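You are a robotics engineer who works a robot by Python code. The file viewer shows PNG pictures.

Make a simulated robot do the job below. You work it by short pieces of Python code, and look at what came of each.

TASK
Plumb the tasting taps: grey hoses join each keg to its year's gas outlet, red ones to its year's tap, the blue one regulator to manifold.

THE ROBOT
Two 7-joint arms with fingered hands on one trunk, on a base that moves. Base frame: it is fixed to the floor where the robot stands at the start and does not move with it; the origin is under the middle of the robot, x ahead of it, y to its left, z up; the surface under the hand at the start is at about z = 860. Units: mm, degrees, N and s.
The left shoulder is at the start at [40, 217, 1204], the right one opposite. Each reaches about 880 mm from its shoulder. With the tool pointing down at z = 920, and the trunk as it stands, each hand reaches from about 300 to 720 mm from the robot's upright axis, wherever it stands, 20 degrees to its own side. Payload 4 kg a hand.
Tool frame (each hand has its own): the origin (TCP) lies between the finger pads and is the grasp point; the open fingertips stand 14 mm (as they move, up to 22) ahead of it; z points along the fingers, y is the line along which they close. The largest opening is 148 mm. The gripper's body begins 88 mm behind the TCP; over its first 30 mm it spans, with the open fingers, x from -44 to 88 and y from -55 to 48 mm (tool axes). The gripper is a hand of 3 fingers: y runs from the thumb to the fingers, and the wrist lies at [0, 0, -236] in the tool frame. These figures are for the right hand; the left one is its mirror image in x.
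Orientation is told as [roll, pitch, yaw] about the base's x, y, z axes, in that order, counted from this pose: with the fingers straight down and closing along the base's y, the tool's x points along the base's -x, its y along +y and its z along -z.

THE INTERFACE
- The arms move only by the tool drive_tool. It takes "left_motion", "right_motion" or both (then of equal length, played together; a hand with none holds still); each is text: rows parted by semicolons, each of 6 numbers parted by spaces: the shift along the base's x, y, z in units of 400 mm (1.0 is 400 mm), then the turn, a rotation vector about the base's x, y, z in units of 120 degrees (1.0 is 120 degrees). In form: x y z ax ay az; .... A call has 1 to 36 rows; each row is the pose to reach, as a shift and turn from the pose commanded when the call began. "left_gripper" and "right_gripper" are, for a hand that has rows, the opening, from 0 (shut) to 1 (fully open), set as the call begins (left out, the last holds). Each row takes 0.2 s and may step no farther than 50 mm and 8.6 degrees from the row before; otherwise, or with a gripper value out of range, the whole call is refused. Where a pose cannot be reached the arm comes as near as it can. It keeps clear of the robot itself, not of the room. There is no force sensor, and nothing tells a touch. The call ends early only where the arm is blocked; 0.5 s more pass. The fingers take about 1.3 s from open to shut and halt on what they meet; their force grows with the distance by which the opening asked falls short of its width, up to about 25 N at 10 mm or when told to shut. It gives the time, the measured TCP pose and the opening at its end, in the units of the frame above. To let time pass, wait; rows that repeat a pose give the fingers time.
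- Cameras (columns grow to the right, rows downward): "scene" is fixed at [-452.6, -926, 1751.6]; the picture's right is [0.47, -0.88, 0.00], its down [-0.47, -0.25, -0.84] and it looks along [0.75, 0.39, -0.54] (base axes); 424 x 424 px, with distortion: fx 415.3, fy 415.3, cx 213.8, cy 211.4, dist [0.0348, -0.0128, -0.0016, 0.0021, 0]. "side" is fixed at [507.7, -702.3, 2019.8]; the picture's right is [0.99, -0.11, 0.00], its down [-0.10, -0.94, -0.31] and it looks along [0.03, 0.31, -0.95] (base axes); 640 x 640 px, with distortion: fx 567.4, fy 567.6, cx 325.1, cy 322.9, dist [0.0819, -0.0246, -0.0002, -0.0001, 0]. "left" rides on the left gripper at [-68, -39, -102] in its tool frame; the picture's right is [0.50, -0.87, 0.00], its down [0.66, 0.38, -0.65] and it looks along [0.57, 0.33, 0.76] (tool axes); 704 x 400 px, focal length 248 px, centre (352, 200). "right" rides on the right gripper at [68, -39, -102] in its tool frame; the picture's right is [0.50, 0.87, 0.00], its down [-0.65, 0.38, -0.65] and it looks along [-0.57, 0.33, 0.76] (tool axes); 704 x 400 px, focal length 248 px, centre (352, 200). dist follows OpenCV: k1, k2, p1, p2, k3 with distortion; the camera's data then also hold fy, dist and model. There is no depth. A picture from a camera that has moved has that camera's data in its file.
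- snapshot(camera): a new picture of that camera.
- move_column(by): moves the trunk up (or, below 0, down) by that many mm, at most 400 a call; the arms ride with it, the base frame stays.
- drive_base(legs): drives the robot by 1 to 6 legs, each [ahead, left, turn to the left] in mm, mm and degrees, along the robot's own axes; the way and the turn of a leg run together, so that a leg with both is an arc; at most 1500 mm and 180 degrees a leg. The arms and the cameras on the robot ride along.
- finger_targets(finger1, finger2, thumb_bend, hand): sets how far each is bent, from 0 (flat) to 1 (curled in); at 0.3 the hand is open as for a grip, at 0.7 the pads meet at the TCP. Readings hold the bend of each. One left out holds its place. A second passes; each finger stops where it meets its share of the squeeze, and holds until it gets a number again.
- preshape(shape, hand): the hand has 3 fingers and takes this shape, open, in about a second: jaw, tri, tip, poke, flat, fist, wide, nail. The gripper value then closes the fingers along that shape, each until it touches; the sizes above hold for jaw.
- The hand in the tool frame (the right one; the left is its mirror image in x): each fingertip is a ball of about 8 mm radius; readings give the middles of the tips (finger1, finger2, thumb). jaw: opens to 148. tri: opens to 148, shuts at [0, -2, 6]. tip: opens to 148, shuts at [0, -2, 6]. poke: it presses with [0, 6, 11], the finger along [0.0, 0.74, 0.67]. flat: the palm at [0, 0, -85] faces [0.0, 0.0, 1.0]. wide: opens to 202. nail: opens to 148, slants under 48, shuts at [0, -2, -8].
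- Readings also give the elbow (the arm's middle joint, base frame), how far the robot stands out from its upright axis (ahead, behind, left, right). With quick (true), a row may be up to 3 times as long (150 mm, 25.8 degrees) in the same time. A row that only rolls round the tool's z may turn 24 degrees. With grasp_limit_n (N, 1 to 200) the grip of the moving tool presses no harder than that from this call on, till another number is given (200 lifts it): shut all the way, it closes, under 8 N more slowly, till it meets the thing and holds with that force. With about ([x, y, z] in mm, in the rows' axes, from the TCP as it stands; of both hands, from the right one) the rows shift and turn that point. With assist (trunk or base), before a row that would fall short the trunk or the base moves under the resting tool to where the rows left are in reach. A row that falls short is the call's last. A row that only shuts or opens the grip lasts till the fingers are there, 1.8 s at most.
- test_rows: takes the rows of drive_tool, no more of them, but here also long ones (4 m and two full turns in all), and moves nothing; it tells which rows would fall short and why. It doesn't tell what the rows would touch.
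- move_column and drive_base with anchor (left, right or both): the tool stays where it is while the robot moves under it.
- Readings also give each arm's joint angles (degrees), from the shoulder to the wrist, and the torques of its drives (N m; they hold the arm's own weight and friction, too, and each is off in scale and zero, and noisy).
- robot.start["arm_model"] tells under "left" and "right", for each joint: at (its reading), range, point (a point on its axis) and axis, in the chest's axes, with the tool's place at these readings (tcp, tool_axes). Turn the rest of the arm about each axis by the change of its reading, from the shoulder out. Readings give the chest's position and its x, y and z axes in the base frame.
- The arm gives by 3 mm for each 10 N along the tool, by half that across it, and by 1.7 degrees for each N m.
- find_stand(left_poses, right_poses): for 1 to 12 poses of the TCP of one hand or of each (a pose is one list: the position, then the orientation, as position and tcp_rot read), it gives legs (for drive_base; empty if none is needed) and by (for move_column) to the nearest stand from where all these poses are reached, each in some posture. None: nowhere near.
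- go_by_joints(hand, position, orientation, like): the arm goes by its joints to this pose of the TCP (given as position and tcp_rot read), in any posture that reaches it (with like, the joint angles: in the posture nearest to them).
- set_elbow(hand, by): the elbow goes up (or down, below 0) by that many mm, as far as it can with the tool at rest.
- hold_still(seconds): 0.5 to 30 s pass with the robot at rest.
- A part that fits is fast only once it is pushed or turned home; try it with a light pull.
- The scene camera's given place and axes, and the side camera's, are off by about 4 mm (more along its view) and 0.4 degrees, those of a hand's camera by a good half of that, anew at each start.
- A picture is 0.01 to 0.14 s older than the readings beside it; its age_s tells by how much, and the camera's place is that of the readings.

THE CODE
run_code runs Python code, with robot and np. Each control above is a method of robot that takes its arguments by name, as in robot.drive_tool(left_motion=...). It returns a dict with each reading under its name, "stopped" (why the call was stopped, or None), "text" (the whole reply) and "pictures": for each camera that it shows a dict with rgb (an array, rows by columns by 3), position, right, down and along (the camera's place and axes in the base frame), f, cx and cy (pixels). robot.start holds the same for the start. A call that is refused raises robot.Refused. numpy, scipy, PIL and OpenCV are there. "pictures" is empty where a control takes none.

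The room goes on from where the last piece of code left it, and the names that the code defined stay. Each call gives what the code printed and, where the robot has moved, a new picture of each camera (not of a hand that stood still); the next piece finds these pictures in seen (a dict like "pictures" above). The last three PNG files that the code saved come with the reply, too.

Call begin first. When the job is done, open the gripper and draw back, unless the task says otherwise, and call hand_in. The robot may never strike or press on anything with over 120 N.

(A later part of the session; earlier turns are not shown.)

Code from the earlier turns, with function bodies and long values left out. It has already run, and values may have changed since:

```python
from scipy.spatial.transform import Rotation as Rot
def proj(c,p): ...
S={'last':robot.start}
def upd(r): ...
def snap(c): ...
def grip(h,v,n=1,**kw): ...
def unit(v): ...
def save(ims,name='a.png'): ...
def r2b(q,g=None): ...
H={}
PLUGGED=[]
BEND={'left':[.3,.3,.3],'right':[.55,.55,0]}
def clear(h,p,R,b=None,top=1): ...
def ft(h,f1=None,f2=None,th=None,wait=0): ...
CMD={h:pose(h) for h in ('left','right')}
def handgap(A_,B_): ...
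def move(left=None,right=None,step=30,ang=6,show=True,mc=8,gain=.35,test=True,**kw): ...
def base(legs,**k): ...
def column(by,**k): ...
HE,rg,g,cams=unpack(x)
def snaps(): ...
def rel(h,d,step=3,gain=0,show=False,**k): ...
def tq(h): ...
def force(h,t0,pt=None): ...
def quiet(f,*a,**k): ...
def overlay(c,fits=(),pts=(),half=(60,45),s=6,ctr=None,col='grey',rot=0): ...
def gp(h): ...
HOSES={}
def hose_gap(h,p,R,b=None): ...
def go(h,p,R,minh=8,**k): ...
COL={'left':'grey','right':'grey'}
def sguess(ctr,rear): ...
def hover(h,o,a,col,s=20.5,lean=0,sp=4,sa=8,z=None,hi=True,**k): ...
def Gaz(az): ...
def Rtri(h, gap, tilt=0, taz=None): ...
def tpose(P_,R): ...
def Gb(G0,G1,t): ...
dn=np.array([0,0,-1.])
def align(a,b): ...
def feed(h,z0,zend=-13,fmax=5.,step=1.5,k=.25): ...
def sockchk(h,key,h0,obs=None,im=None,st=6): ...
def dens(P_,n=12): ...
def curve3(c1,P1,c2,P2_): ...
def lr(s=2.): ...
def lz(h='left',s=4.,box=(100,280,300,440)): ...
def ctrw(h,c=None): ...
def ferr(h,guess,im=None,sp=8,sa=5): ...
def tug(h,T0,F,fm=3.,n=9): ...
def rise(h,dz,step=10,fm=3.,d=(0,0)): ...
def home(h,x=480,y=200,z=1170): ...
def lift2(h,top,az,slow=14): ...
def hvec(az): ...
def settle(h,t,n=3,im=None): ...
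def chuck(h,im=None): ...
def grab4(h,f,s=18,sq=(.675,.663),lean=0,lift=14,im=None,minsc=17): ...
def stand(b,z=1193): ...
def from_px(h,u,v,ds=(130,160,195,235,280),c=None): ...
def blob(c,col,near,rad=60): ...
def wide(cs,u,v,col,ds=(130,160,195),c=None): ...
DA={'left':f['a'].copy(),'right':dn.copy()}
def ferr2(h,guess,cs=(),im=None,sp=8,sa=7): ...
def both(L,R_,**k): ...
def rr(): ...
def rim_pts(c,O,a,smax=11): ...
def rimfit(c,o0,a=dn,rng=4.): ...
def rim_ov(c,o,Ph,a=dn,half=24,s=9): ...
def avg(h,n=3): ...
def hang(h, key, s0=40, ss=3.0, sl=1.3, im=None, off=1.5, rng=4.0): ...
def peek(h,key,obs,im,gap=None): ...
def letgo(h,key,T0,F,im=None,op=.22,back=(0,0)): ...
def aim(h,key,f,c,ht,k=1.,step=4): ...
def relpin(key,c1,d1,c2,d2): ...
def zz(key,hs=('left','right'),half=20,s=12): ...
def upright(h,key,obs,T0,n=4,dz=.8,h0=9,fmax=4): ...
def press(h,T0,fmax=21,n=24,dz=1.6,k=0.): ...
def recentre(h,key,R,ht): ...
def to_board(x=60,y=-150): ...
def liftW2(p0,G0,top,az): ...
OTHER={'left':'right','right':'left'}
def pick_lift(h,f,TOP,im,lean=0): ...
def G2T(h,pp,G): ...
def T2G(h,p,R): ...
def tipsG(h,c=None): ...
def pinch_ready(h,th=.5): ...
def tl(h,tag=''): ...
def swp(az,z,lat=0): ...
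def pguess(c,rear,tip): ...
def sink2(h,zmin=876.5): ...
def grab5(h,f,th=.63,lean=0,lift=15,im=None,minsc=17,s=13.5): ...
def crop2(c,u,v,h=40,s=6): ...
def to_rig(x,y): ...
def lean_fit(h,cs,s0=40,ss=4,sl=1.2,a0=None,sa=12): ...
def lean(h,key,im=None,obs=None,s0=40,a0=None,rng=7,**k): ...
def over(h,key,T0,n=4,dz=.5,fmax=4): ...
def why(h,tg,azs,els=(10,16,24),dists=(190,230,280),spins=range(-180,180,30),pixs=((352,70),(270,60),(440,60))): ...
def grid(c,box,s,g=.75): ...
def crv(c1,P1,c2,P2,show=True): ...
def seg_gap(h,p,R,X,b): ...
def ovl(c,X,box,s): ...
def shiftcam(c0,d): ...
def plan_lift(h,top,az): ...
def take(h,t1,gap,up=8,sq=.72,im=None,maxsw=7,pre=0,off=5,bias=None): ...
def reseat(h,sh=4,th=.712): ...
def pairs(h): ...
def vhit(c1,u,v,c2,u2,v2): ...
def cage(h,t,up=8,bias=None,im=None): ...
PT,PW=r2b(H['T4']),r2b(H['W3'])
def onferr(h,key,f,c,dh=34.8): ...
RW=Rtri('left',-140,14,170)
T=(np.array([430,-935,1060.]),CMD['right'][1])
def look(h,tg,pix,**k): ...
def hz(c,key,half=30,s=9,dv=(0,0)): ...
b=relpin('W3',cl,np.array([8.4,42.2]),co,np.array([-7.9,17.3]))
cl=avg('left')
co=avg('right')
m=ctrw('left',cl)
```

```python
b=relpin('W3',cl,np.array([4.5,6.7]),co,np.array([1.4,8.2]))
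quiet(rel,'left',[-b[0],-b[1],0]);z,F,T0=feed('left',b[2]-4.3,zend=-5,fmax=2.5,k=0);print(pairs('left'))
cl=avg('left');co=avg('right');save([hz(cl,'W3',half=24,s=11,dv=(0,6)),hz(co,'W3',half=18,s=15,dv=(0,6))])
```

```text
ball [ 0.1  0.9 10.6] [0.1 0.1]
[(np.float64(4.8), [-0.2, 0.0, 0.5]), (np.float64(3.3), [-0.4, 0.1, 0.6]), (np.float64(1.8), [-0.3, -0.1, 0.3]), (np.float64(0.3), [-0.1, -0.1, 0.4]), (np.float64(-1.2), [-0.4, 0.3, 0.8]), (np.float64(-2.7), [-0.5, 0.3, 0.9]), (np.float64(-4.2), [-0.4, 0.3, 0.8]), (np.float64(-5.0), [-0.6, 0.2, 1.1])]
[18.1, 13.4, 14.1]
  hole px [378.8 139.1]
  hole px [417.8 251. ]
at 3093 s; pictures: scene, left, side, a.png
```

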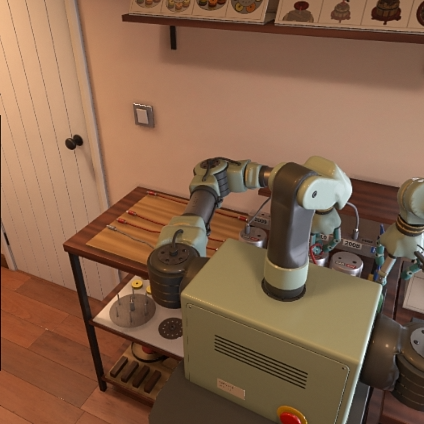

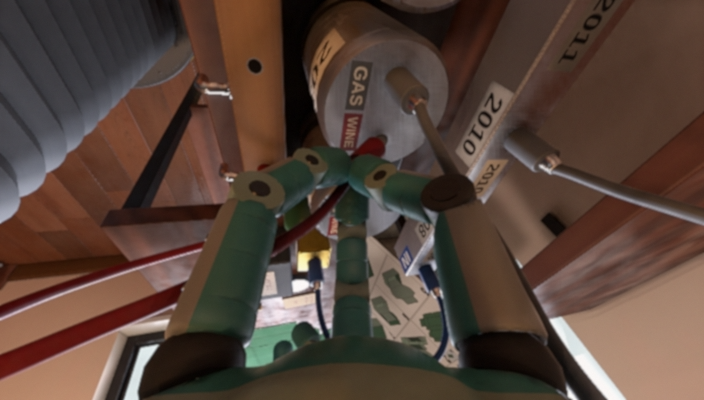

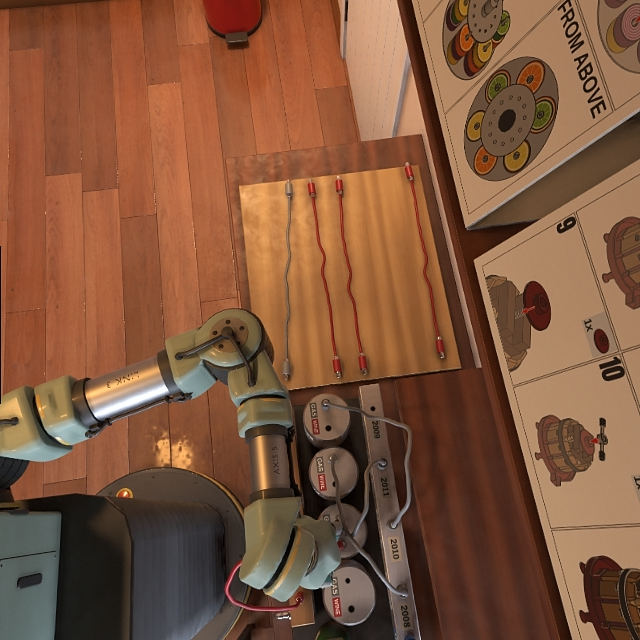

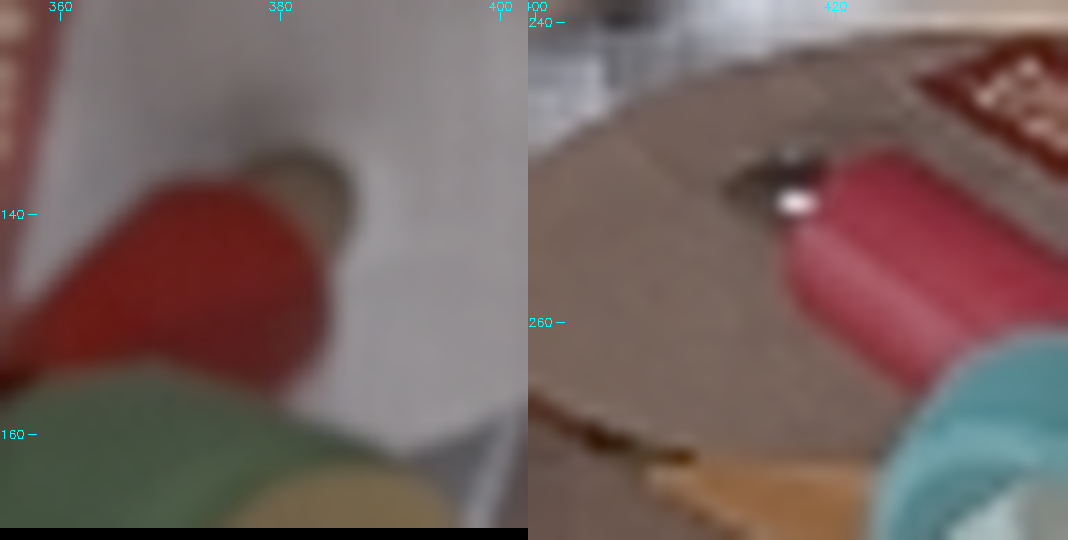

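```python
def arc(h,key,T0,ball,n=9,push=3.,fmax=4.5,R1=None):
    Ph=r2b(H[key]);c=avg(h,2);off=ctrw(h,c)-ctrw(h);v=ctrw(h,c)-Ph-ball;L=np.linalg.norm(v);u=v/L;Q=Rot.from_matrix(align(u,np.array([0,0,1.]))).as_rotvec();print('  arc L %.1f tilt %.0f'%(L,np.degrees(np.linalg.norm(Q))),c.get('nh'))
    prev=v;log=[];dl=0
    for i in range(1,n+1):
        w=Rot.from_rotvec(Q*i/n).apply(u)*(L-dl);quiet(rel,h,w-prev,step=4);prev=w;F=force(h,T0);fa=F@unit(w);log.append((round(float(fa),1),round(float(np.linalg.norm(F-fa*unit(w))),1)))
        dl+=push/n*(1 if fa<fmax*.6 else 0 if fa<fmax else -1.5)
    print('  ',log)
arc('left','W3',T0,np.array([0,0,-.5]));print(pairs('left'))
cl=avg('left');co=avg('right');print(ctrw('left',cl)-PW);save([hz(cl,'W3',half=24,s=11,dv=(0,6)),hz(co,'W3',half=24,s=11,dv=(0,12))])
```

```text
arc L 50.7 tilt 35 1
   [(-0.9, 1.0), (-0.3, 0.7), (1.1, 0.8), (2.3, 0.6), (2.6, 0.7), (2.8, 0.6), (1.2, 0.5), (1.2, 1.4), (1.8, 0.5)]
[17.8, 13.5, 14.1]
[-0.21  0.56 46.52]
  hole px [336.2 134.7]
  hole px [417.5 251.3]
at 3098 s; pictures: scene, left, side, a.png
```

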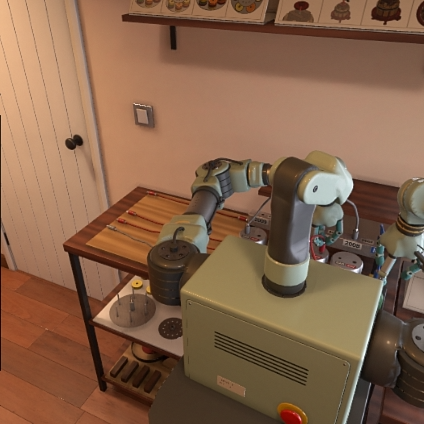

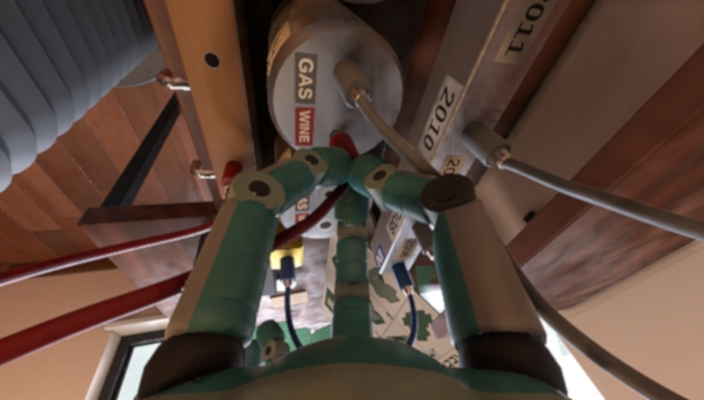

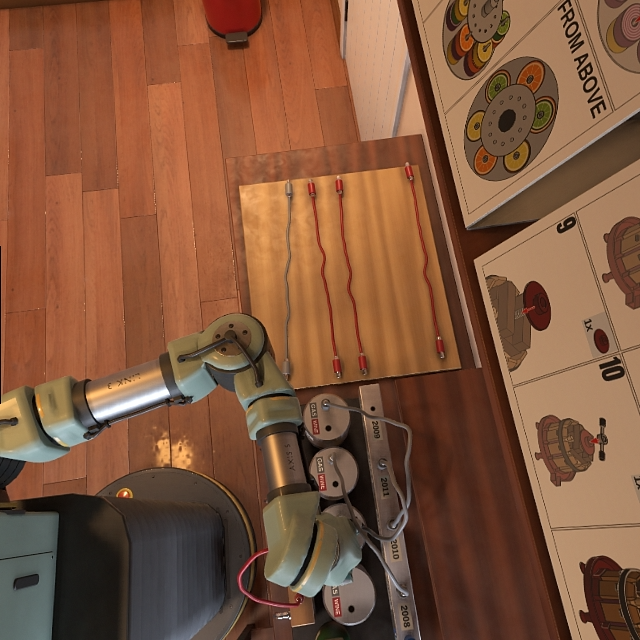

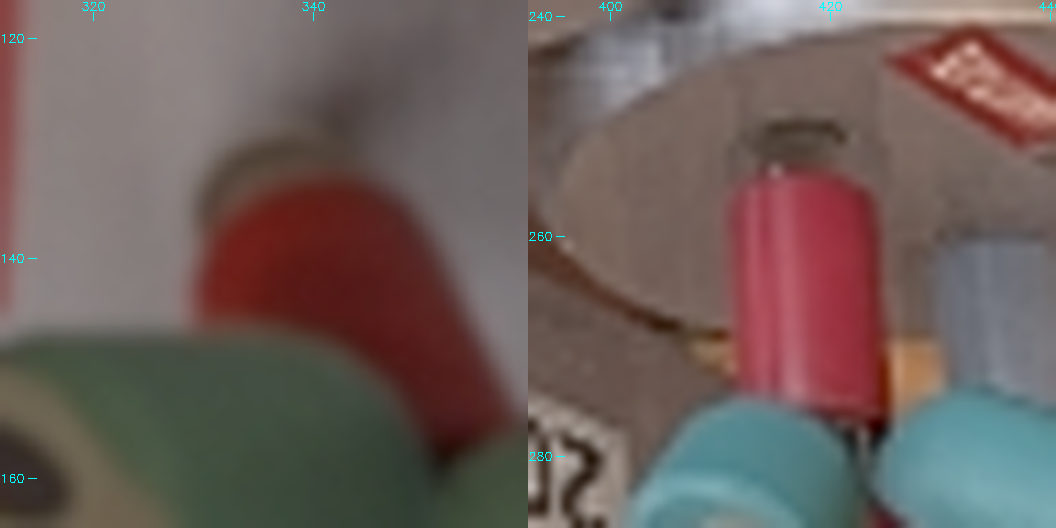

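```python
log=[]
for i in range(4):
    quiet(rel,'left',[0,0,-1]);F=force('left',T0);log.append(F.round(1).tolist())
    if F[2]>4.5: break
print(log);ft('left',.63,.63,.625);BEND['left']=[.63]*3
im=[];c,f=sockchk('left','W3',7,'right',im,st=8);save(im)
```

```text
[[-0.1, -0.1, 2.3], [0.9, -0.6, 3.3], [0.3, -0.1, 4.1], [1.5, -0.9, 4.1]]
   W3 gap 9.0 a [ 0.03  0.03 -1.  ] sc 30 grip centre [-0.2  0.4 41.7] [[-18, 10, 6], [18, 11, 6], [0, -21, 5]]
at 3101 s; pictures: scene, left, side, a.png
```

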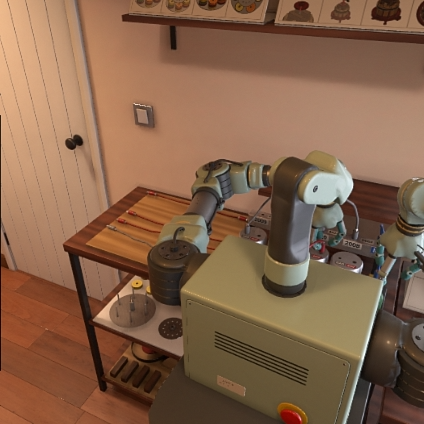

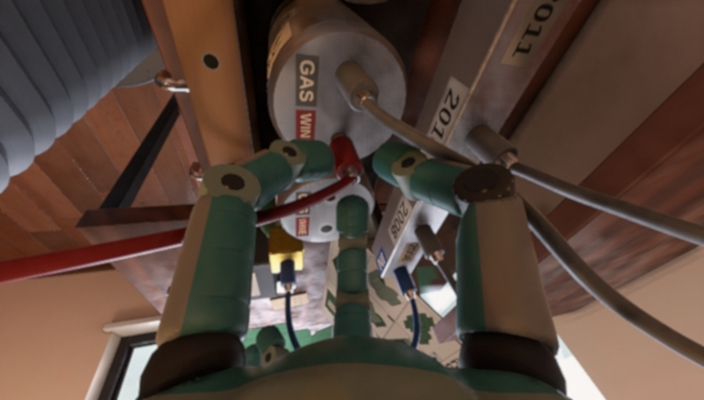

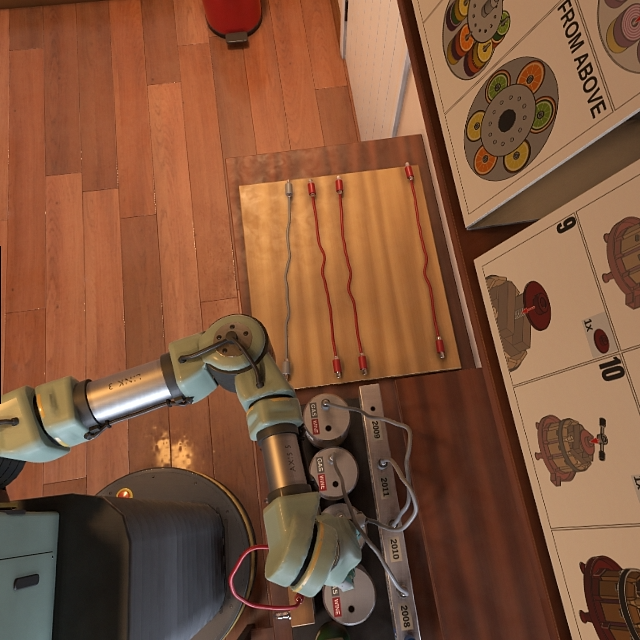

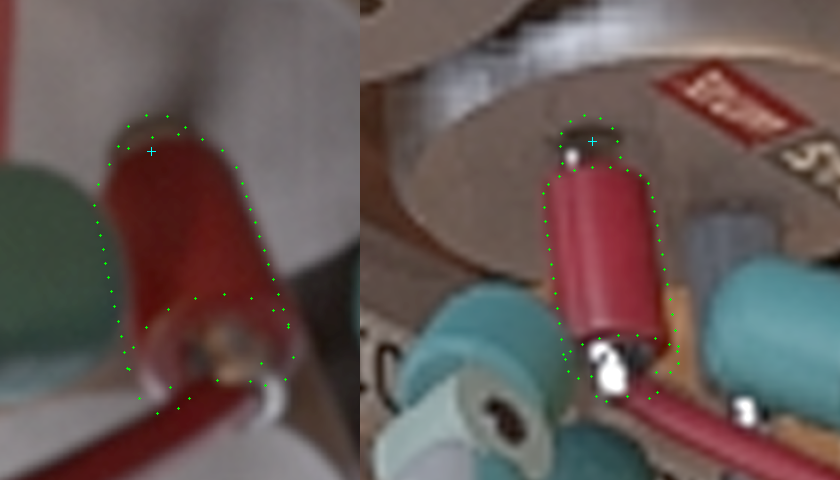

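```python
m0=ctrw('left');move(left=tpose(CMD['left'][0]+CMD['left'][1][:,2]*6,Rtri('left',-140,7,170)),step=3,ang=2,show=False,mc=2,gain=0)
c,f=sockchk('left','W3',8.5,'right',None,st=6);T0=onferr('left','W3',f,c,dh=34.3);im=[];peek('left','W3','right',im)
F=press('left',T0,fmax=23);peek('left','W3','right',im);save(im[1:])
```

```text
W3 gap 9.8 a [ 0.07  0.04 -1.  ] sc 31 grip centre [ 0.3  1.  43.8] [[-18, 10, 6], [18, 11, 6], [0, -22, 6]]
  onferr [-1.6 -2.   0.2]
   [[-7.6, 4.7, 5.4], [9.0, 5.4, 7.2], [0.2, -11.8, 5.7]] [ 0.1 -0.3  1.4]
  ctr [-1.8 -1.3 43.8] [[-8, 5, 5], [9, 5, 7], [0, -12, 6]]
  press [3.2, 3.0, 3.7, 5.2, 7.7, 10.9, 12.3, 11.0, 13.4, 16.6, 15.3, 18.6, 21.9, 23.9] lat [-0.3  1.1]
  ctr [-1.  -1.8 37.3] [[-8, 4, 6], [9, 4, 7], [0, -10, 6]]
at 3114 s; pictures: scene, left, side, a.png
```

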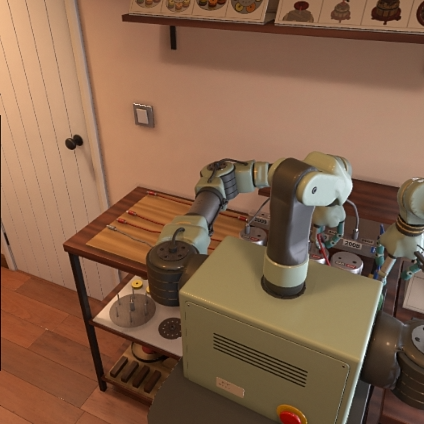

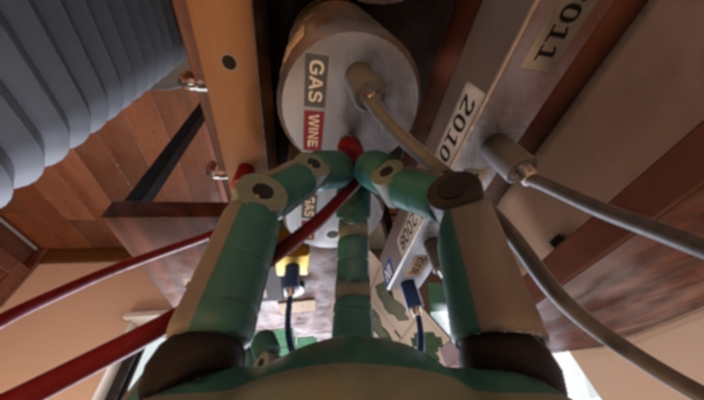

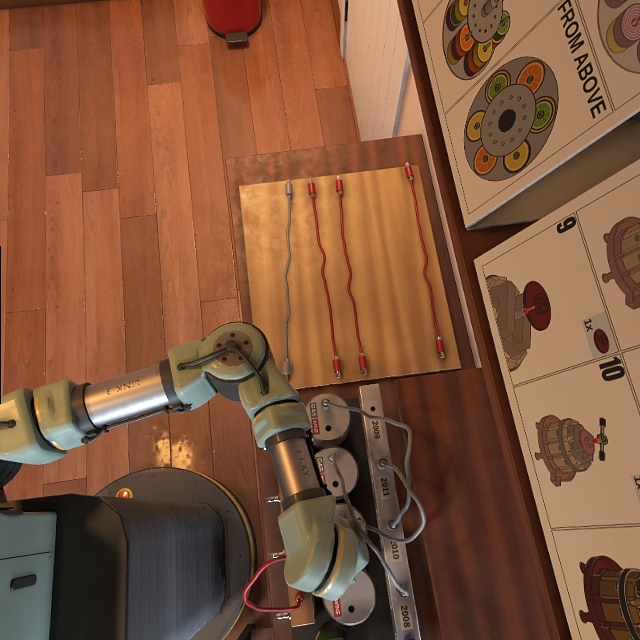

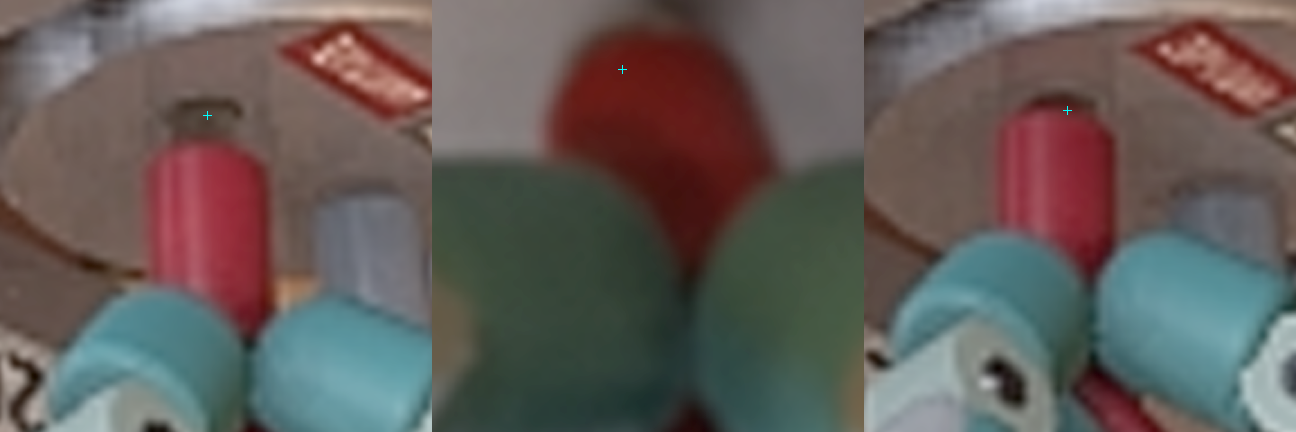

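```python
F=press('left',T0,fmax=32,n=8,dz=1.4);im=[];peek('left','W3','right',im);save(im)
```

```text
press [25.9, 26.9, 27.7, 25.8, 28.1, 29.6, 31.1, 35.3] lat [-4.1  4.7]
  ctr [-3.  -1.3 33.2] [[-8, 4, 7], [9, 4, 8], [0, -11, 6]]
at 3119 s; pictures: scene, left, side, a.png
```

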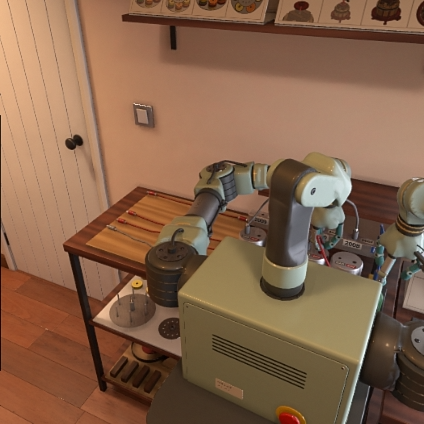

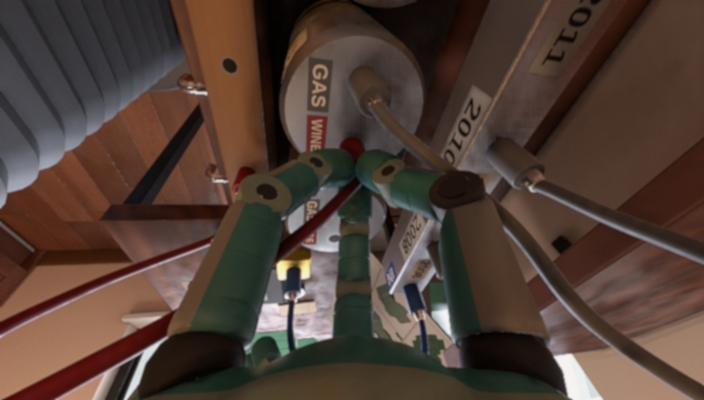

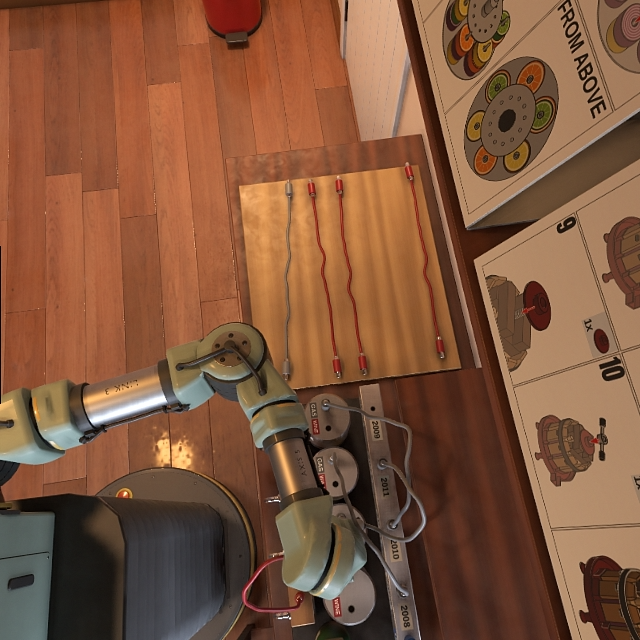

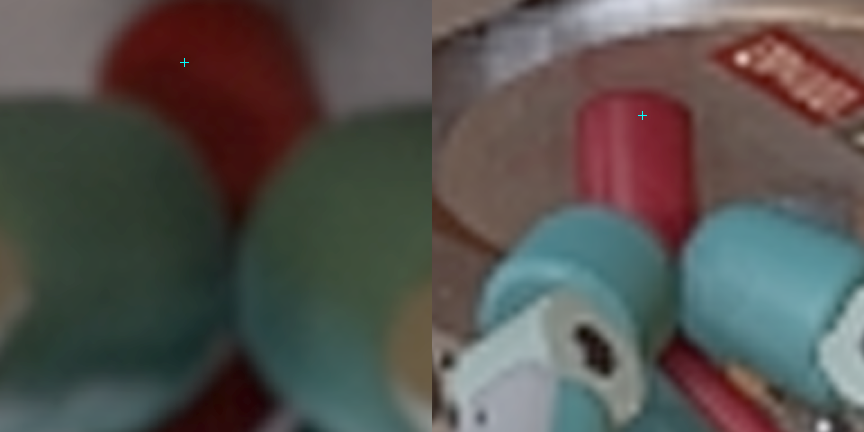

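```python
im=[];c,f=letgo('left','W3',T0,F,None,op=.18);c,f=sockchk('left','W3',1,'right',im,st=4);save(im)
```

```text
pull [17.1, 16.6, 14.6, 11.5, 9.4, 7.9, 4.5, 5.7, 2.9, 0.5, -0.7, -1.6]
   W3 gap 5.0 x [ 0.21 -0.25  5.01 -0.43  1.02] sc 33.7 holes 1 [-1.64 -0.26  0.47]
   W3 gap 0.1 a [-0.    0.04 -1.  ] sc 32 grip centre [-3.1 -2.  48.2] [[-19, 11, 6], [19, 11, 6], [-1, -20, 6]]
at 3132 s; pictures: scene, left, side, a.png
```

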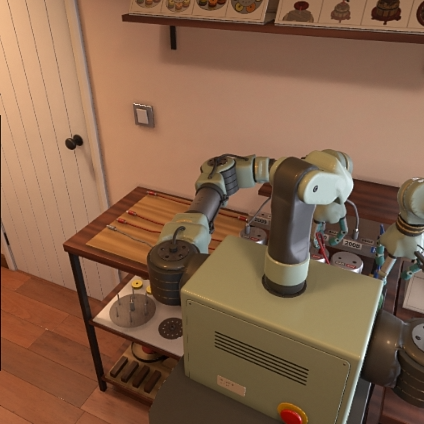

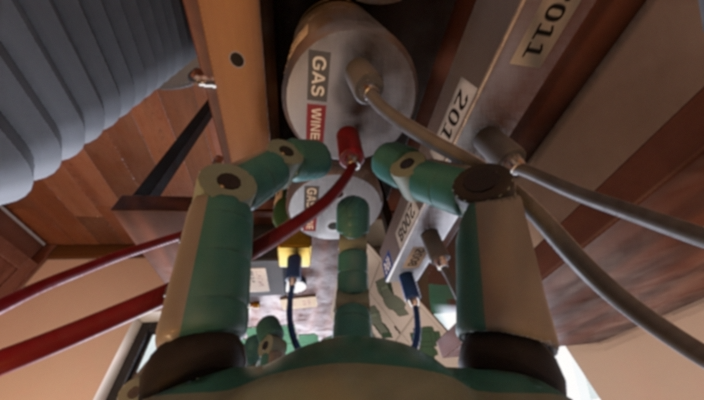

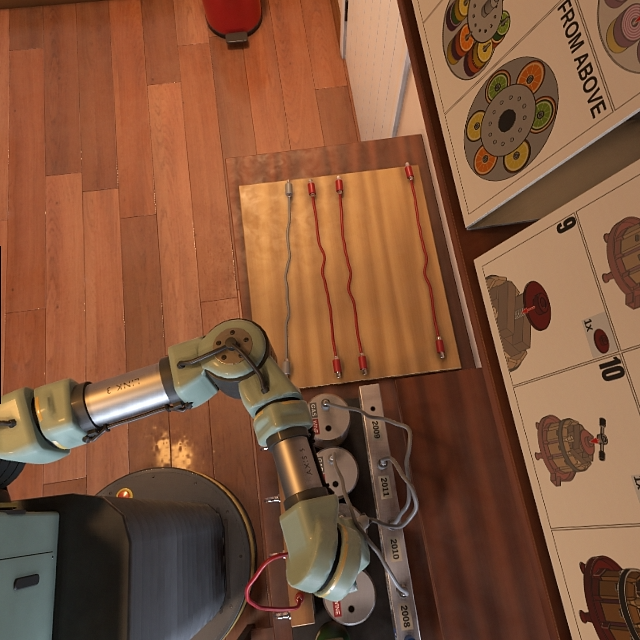

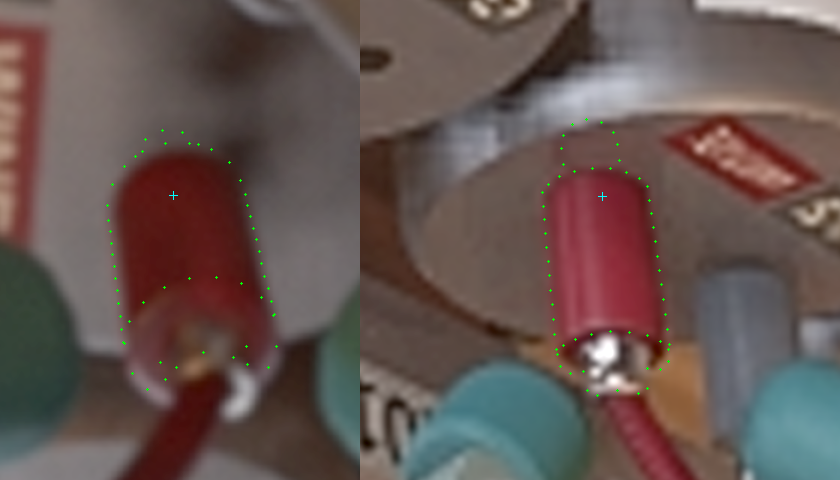

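```python
PLUGGED.append('W3')
go('right',CMD['right'][0]+[-10,-70,60],None,step=15)
quiet(rel,'left',[0,0,18],step=6);grip('left',.3);BEND['left']=[.58]*3
for i in range(3):
    T0=tq('left');quiet(rel,'left',[-22,6,14],step=6);print(force('left',T0).round(1))
```

```text
[-0.2  0.6  0.4]
[ 0.1 -0.4  0.2]
[-0.7  0.6  1.6]
at 3140 s; pictures: scene, right, left, side
```

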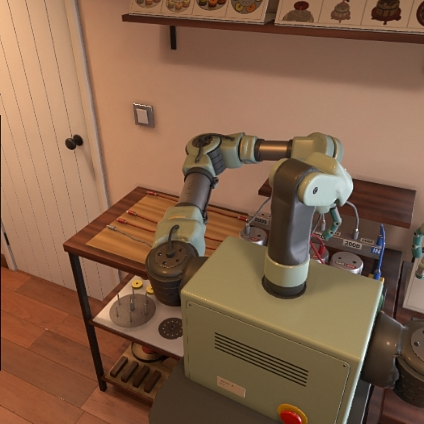

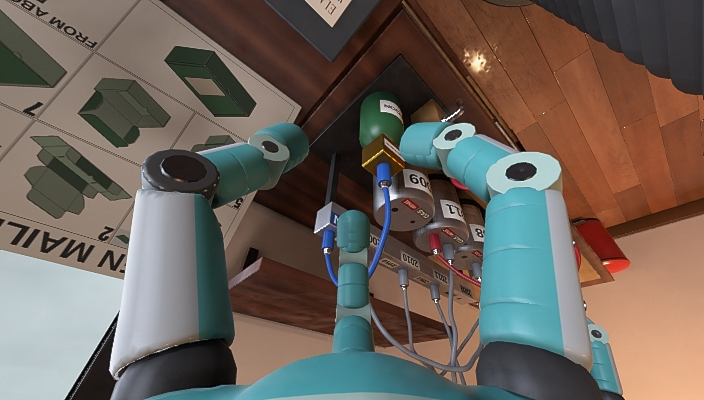

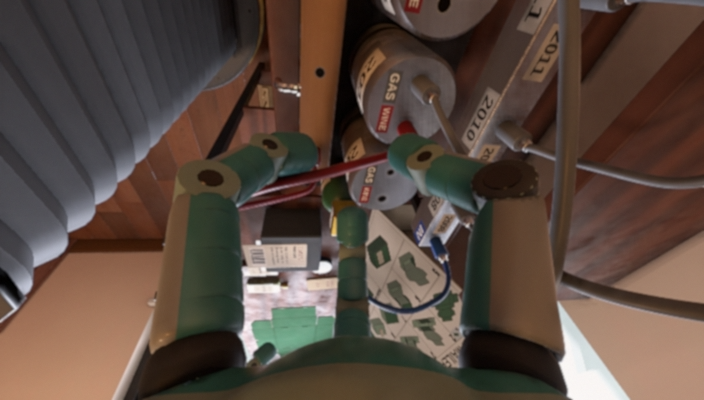

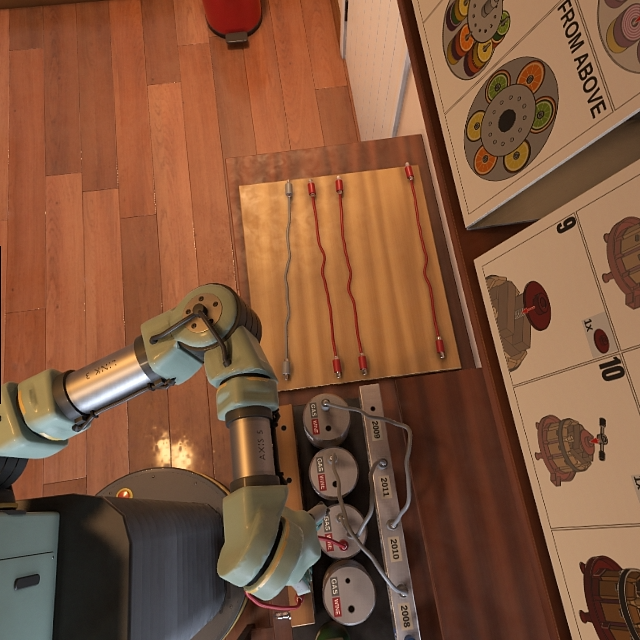

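```python
quiet(rel,'left',[-15,15,90],step=12)
b=S['last']['robot x, y, heading'];base([[-150-b[0],0,0]]);home('left',z=1230);home('right',z=1230)
b=S['last']['robot x, y, heading'];base([[0,-150-b[1],-b[2]]])
cs_=snaps();csc=snap('scene');save([grid(cs_,(380,640,220,450),3.4),grid(csc,(160,340,220,410),4.4)])
```

```text
base [-156.8, -793.8, 0.5] None
plan [ 112.   52.  -78.  117.  131. -104.   70.] 0.0
left [ 323.  -593.5 1229.9] [  30.1    0.  -120.1] gap 44.2 q [ 114   53  -79  118  131 -103   70] elb [ 106 -300 1334]
plan [ 112.   54.  -77.  117.  131. -104.   70.] 0.0
right [ 322.9 -995.5 1229.2] [ 29.8  -0.2 -59.8] gap 51.5 q [ 113   54  -78  118  131 -104   70] elb [  107 -1286  1331]
base [-154.4, -141.1, -0.1] None
at 3154 s; pictures: scene, right, left, side, a.png
```

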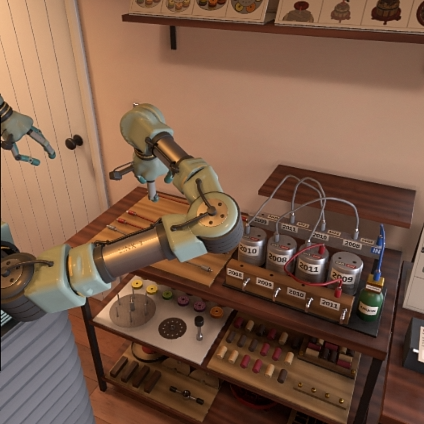

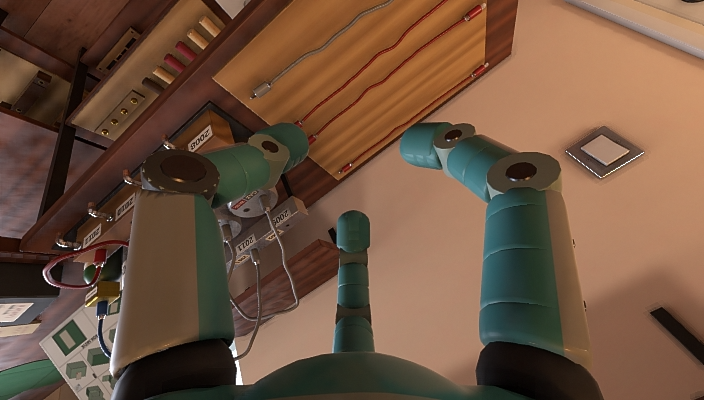

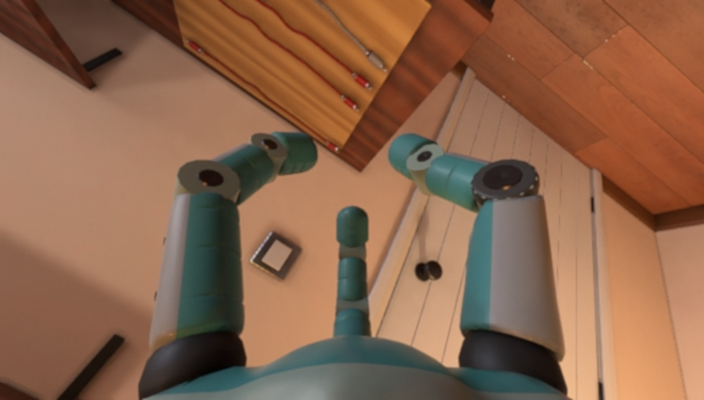

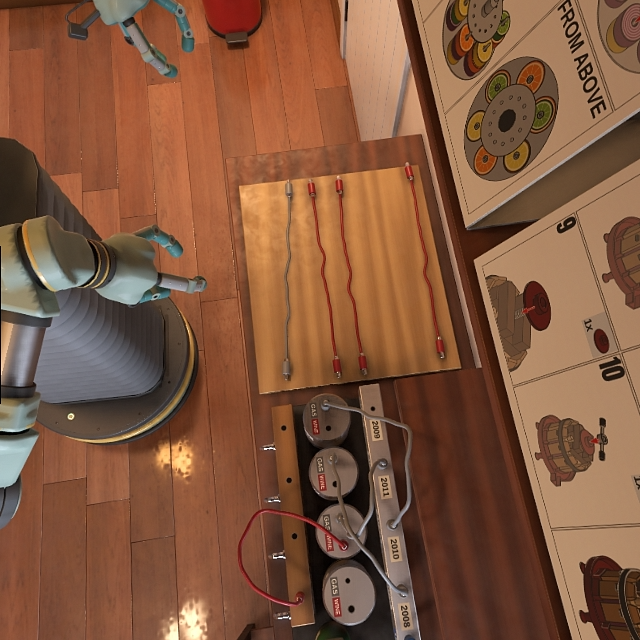

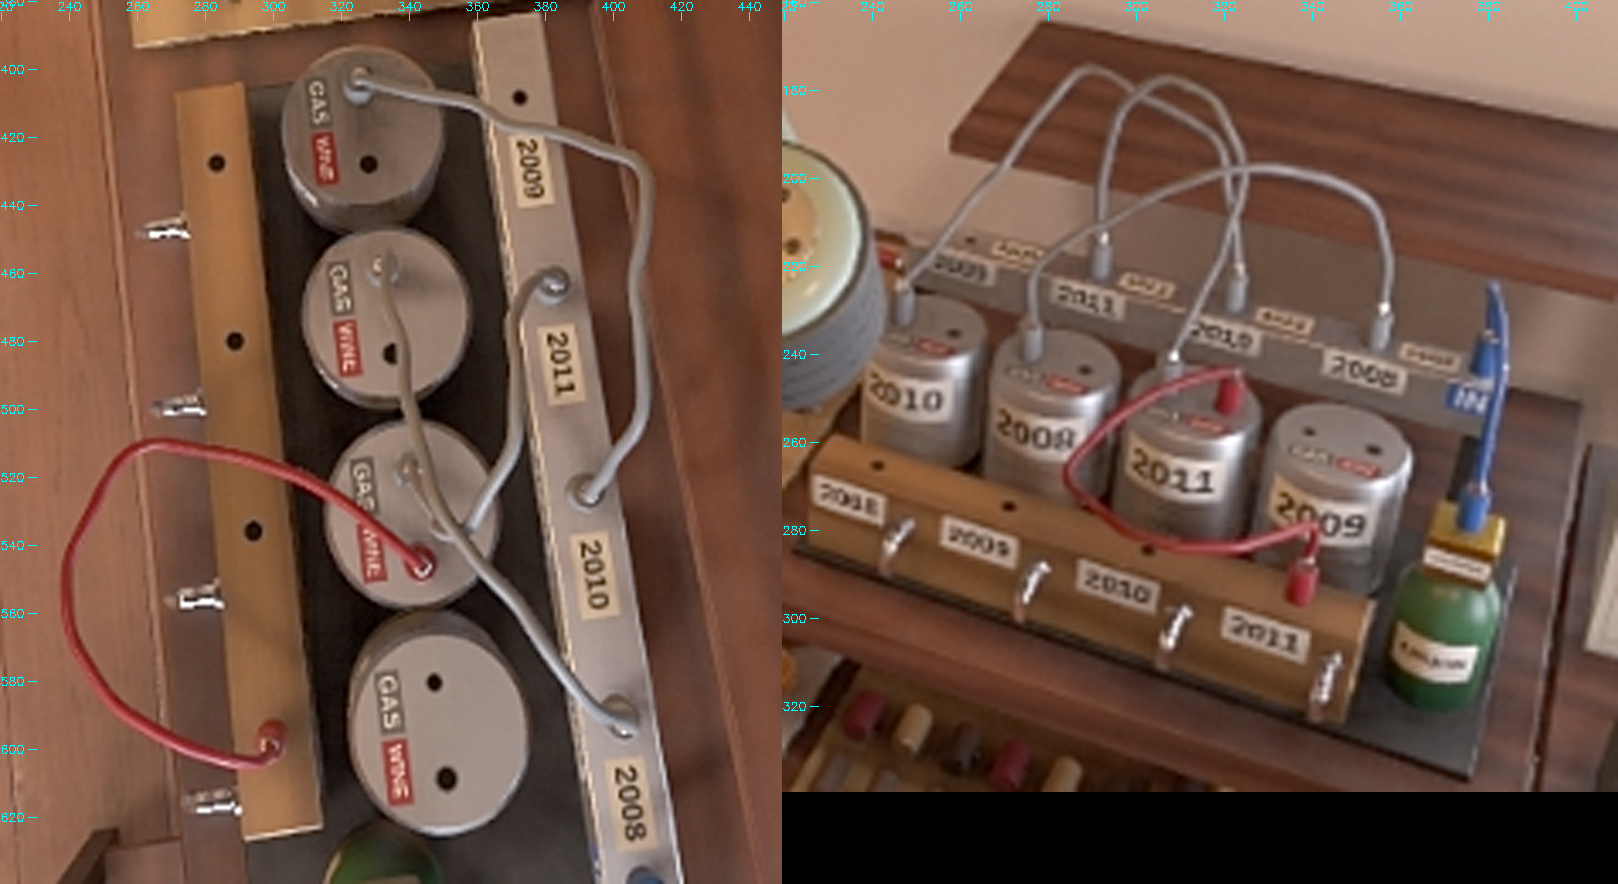

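```python
R3=crv(csc,[(316,245),(305,248),(295,254),(287,261),(284,267),(288,274),(298,281),(312,284),(325,283),(338,279)],cs_,[(343,545),(332,534),(315,523),(295,515),(275,510),(260,511),(249,523),(241,542),(239,560),(245,577),(258,592),(276,601),(295,605)])
HOSES['R3']=dens(np.vstack([[530,-752,1042],R3,[450,-830,976]]),4)
C_=crv(csc,[(357,216),(355,207),(347,201),(333,198),(318,200),(303,205),(290,212),(279,219)],cs_,[(403,594),(396,589),(388,578),(378,565),(366,550),(354,535),(345,520),(340,502),(338,485),(335,472),(332,458)])
HOSES['C']=dens(np.vstack([[613,-825,1067],C_,[525,-617,1042]]),4)
B_=crv(csc,[(292,200),(294,186),(299,180),(306,177),(314,179),(320,187),(324,196),(323,205),(319,216),(314,228)],cs_,[(383,463),(378,463),(374,467),(371,475),(370,490),(370,505),(367,518),(362,529),(357,536),(351,535),(346,528),(340,519)])
HOSES['B']=dens(np.vstack([[607,-635,1067],B_,[528,-712,1042]]),4)
b=S['last']['robot x, y, heading'];base([[40-b[0],-150-b[1],-b[2]]]);column(1190-S['last']['chest position'][2])
h='left';o,a=sguess((207,147),(208,170))
move(right=tpose([530,-330,1120],Rtri('right',65,32)),step=20,show=False);grip('right',.5);BEND['right']=[.51]*3
pinch_ready(h);c,f=hover(h,o,a,'grey',s=13.5,sp=5)
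save([overlay(c,[f],half=(60,50),s=6,col='grey')])
```

```text
[([520, -739, 1036], np.float64(0.7)), ([491, -716, 1036], np.float64(0.4)), ([457, -699, 1032], np.float64(0.2)), ([391, -697, 1054], np.float64(0.1)), ([397, -689, 1027], np.float64(0.0)), ([379, -707, 1023], np.float64(0.3)), ([365, -739, 1023], np.float64(0.1)), ([367, -775, 1026], np.float64(0.1)), ([386, -802, 1026], np.float64(0.8)), ([428, -827, 1017], np.float64(0.3))]
[([608, -821, 1108], np.float64(0.2)), ([598, -812, 1141], np.float64(0.4)), ([583, -790, 1162], np.float64(0.3)), ([559, -756, 1175], np.float64(0.1)), ([538, -722, 1170], np.float64(0.1)), ([530, -685, 1148], np.float64(0.8)), ([530, -651, 1115], np.float64(0.9)), ([527, -622, 1084], np.float64(0.7))]
[([597, -636, 1115], np.float64(3.8)), ([592, -639, 1165], np.float64(4.9)), ([580, -652, 1194], np.float64(0.0)), ([572, -672, 1212], np.float64(0.2)), ([569, -695, 1213], np.float64(0.2)), ([562, -716, 1197], np.float64(0.1)), ([553, -733, 1178], np.float64(0.1)), ([543, -736, 1155], np.float64(0.0)), ([563, -726, 1105], np.float64(0.2)), ([536, -723, 1079], np.float64(0.3))]
base [32.0, -148.1, 0.5] None
chest [41.9, -150.8, 1190.9] None
left hover [496.27  16.67 875.39] [ 0.05  1.   -0.02] 34.0
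at 3169 s; pictures: scene, right, left, side, a.png
```

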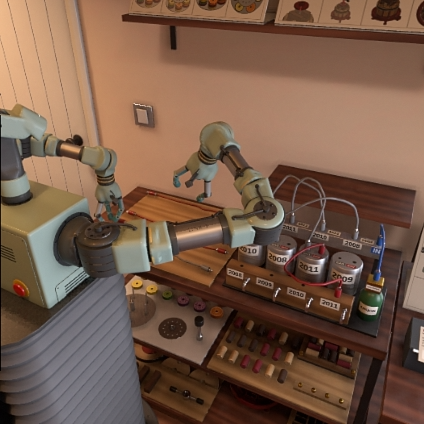

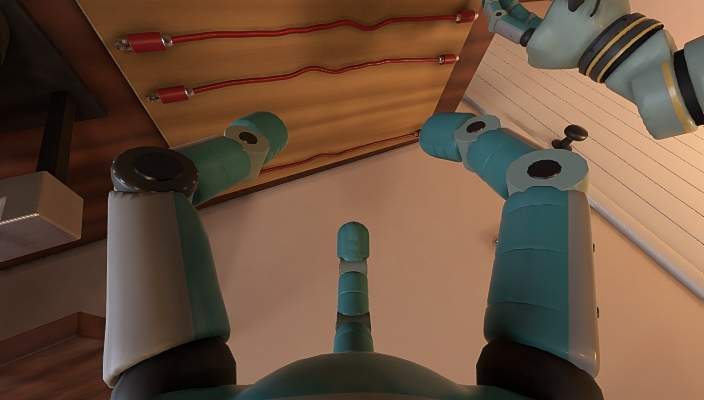

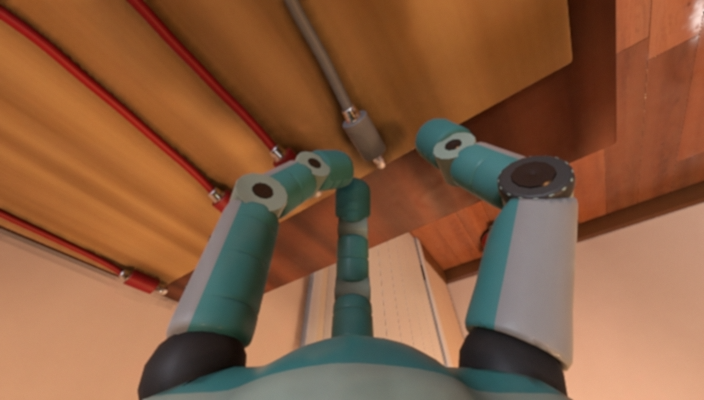

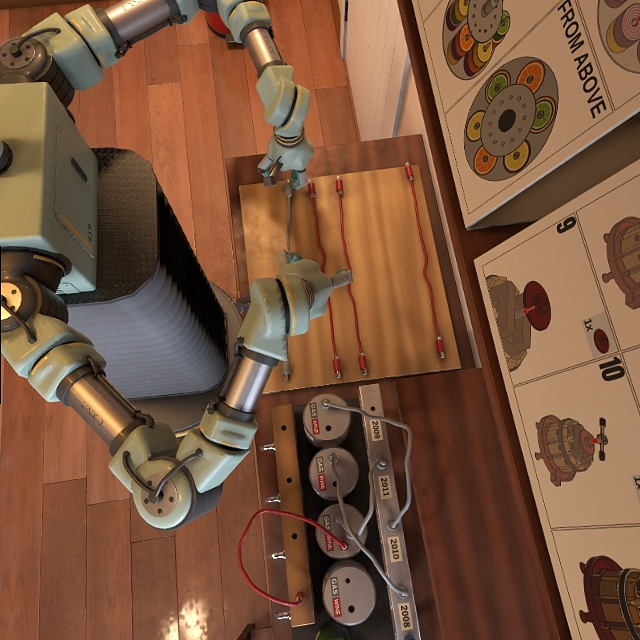

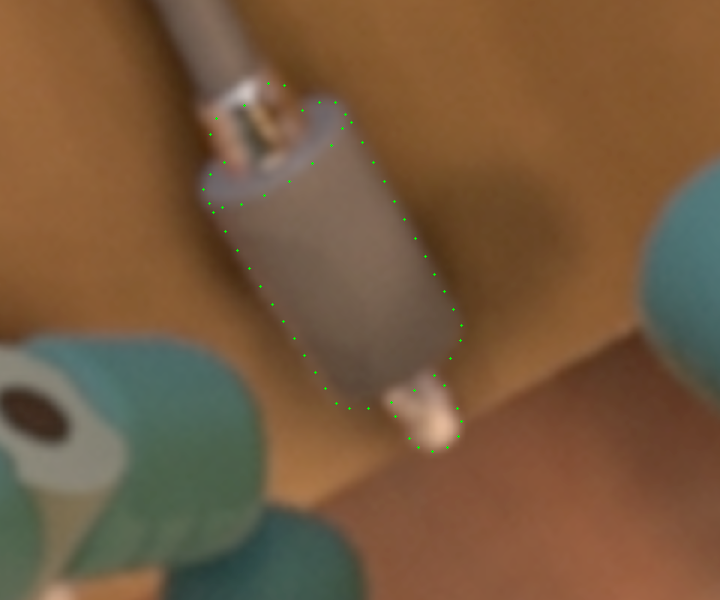

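```python
def span(h):
    t=np.array(S['last'][h+'_fingertips']);return t[:2,1].mean()-t[2,1]
def pick_hang(h,f,TOP,az,im):
    grab5(h,f,im=im)
    if not 24<span(h)<31: print('NOT HELD');return None
    print(plan_lift(h,TOP,az));lift2(h,TOP,az);tl(h,' up')
    if not 24<span(h)<31: print('LOST');return None
    o=OTHER[h];COL[o]=COL[h];DA[o]=dn.copy();gap=65 if o=='right' else -65;tg=np.array(TOP)+[13,0,-402]
    move(**{o:tpose(tg-hvec(gap)*55+[0,0,8],Rtri(o,gap,32))},step=20,show=False,mc=3)
    upd(robot.hold_still(seconds=6));t1,f,c=ferr2(o,tg,im=im,sp=12,sa=5);return t1
im=[];t1=pick_hang('left',f,[605,-170,1365],-25,im);save(im)
```

```text
left low [-0.26 14.25 24.84] [0.01 1.   0.02] 34.2
  sink [878.4 878.1 876.9 876.8 876.8] [-0.3  1.6  1.6  4.2]
 shut 3176.8 [[-7.1, 7.1, 7.3], [7.8, 7.1, 6.2], [0.3, -19.9, 6.8]] span 27.0 wz [878.2 879.3 878.8]
 lift 3178.4 [[-4.4, 7.2, 4.1], [12.2, 6.8, 5.7], [-0.3, -20.4, 6.6]] span 27.4 wz [892.7 891.1 890.3]
(array([ 130.,   25., -102.,  120.,   49.,  -75.,   34.]), np.float64(0.0), [174, 127, 135, 178])
 up 3187.8 [[-7.2, 3.6, 6.6], [7.6, 0.9, 4.0], [0.0, -20.0, 6.8]] span 22.2 wz [1357.4 1372.2 1364.6]
LOST
at 3188 s; pictures: scene, left, side, a.png
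```

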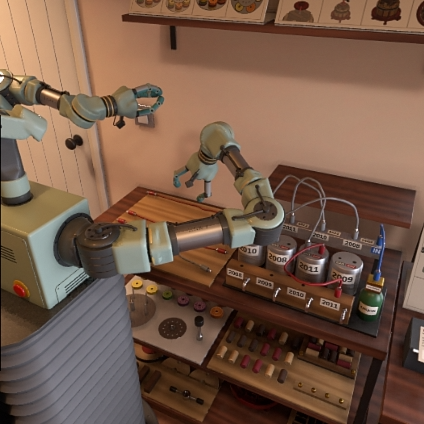

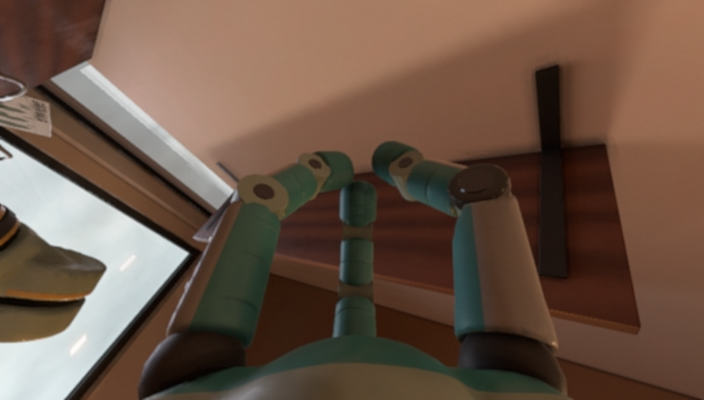

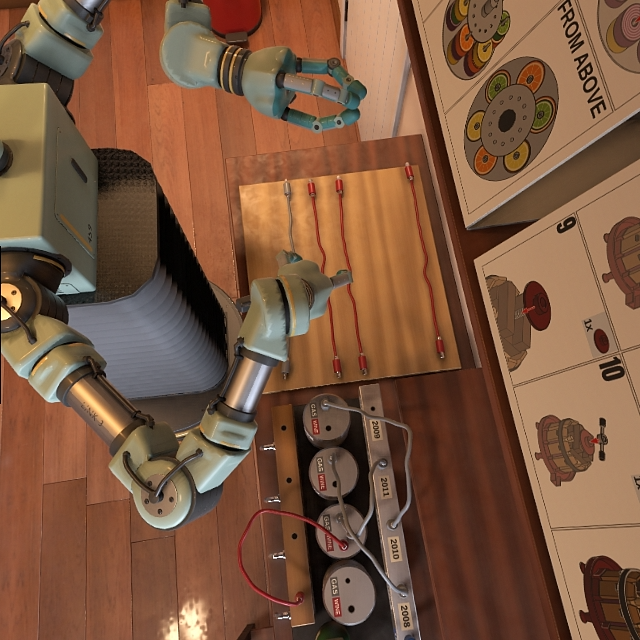

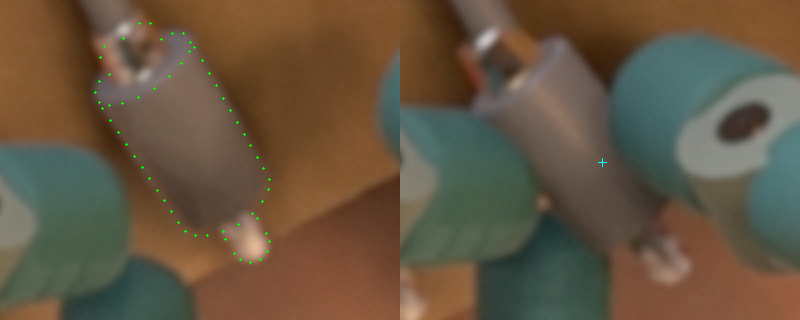

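```python
move(left=G2T('left',[520,-20,1100],Gb(gp('left')[1],Gaz(90),.6)),step=22,ang=7,show=False)
S['side']=snaps();o,a=sguess((201,146),(204,170))
pinch_ready(h);c,f=hover(h,o,a,'grey',s=13.5,sp=5);im=[overlay(c,[f],half=(50,40),s=4,col='grey')]
grab5(h,f,th=.645,im=im);upd(robot.hold_still(seconds=1));tl(h);save(im)
```

```text
left hover [491.39  18.85 875.53] [-0.01  1.   -0.01] 31.2
left low [-0.8  12.9  24.22] [-0.01  1.    0.02] 32.5
  sink [879.9 880.  878.9 880.2 878.4 878.6 878.5] [-0.3 -0.7  0.3  0.3 -0.4  1.1]
 shut 3207.4 [[-7.2, 7.2, 6.8], [7.9, 7.1, 6.4], [-0.1, -20.1, 5.5]] span 27.2 wz [877.3 877.7 878.7]
 lift 3208.9 [[-6.2, 1.2, 6.2], [8.5, 2.0, 5.6], [-0.9, -25.0, 5.1]] span 26.6 wz [893.  893.6 894.1]
 3209.9 [[-6.2, 1.2, 6.2], [8.5, 2.0, 5.6], [-0.9, -25.0, 5.1]] span 26.6 wz [893.  893.6 894.1]
at 3210 s; pictures: scene, left, side, a.png
```

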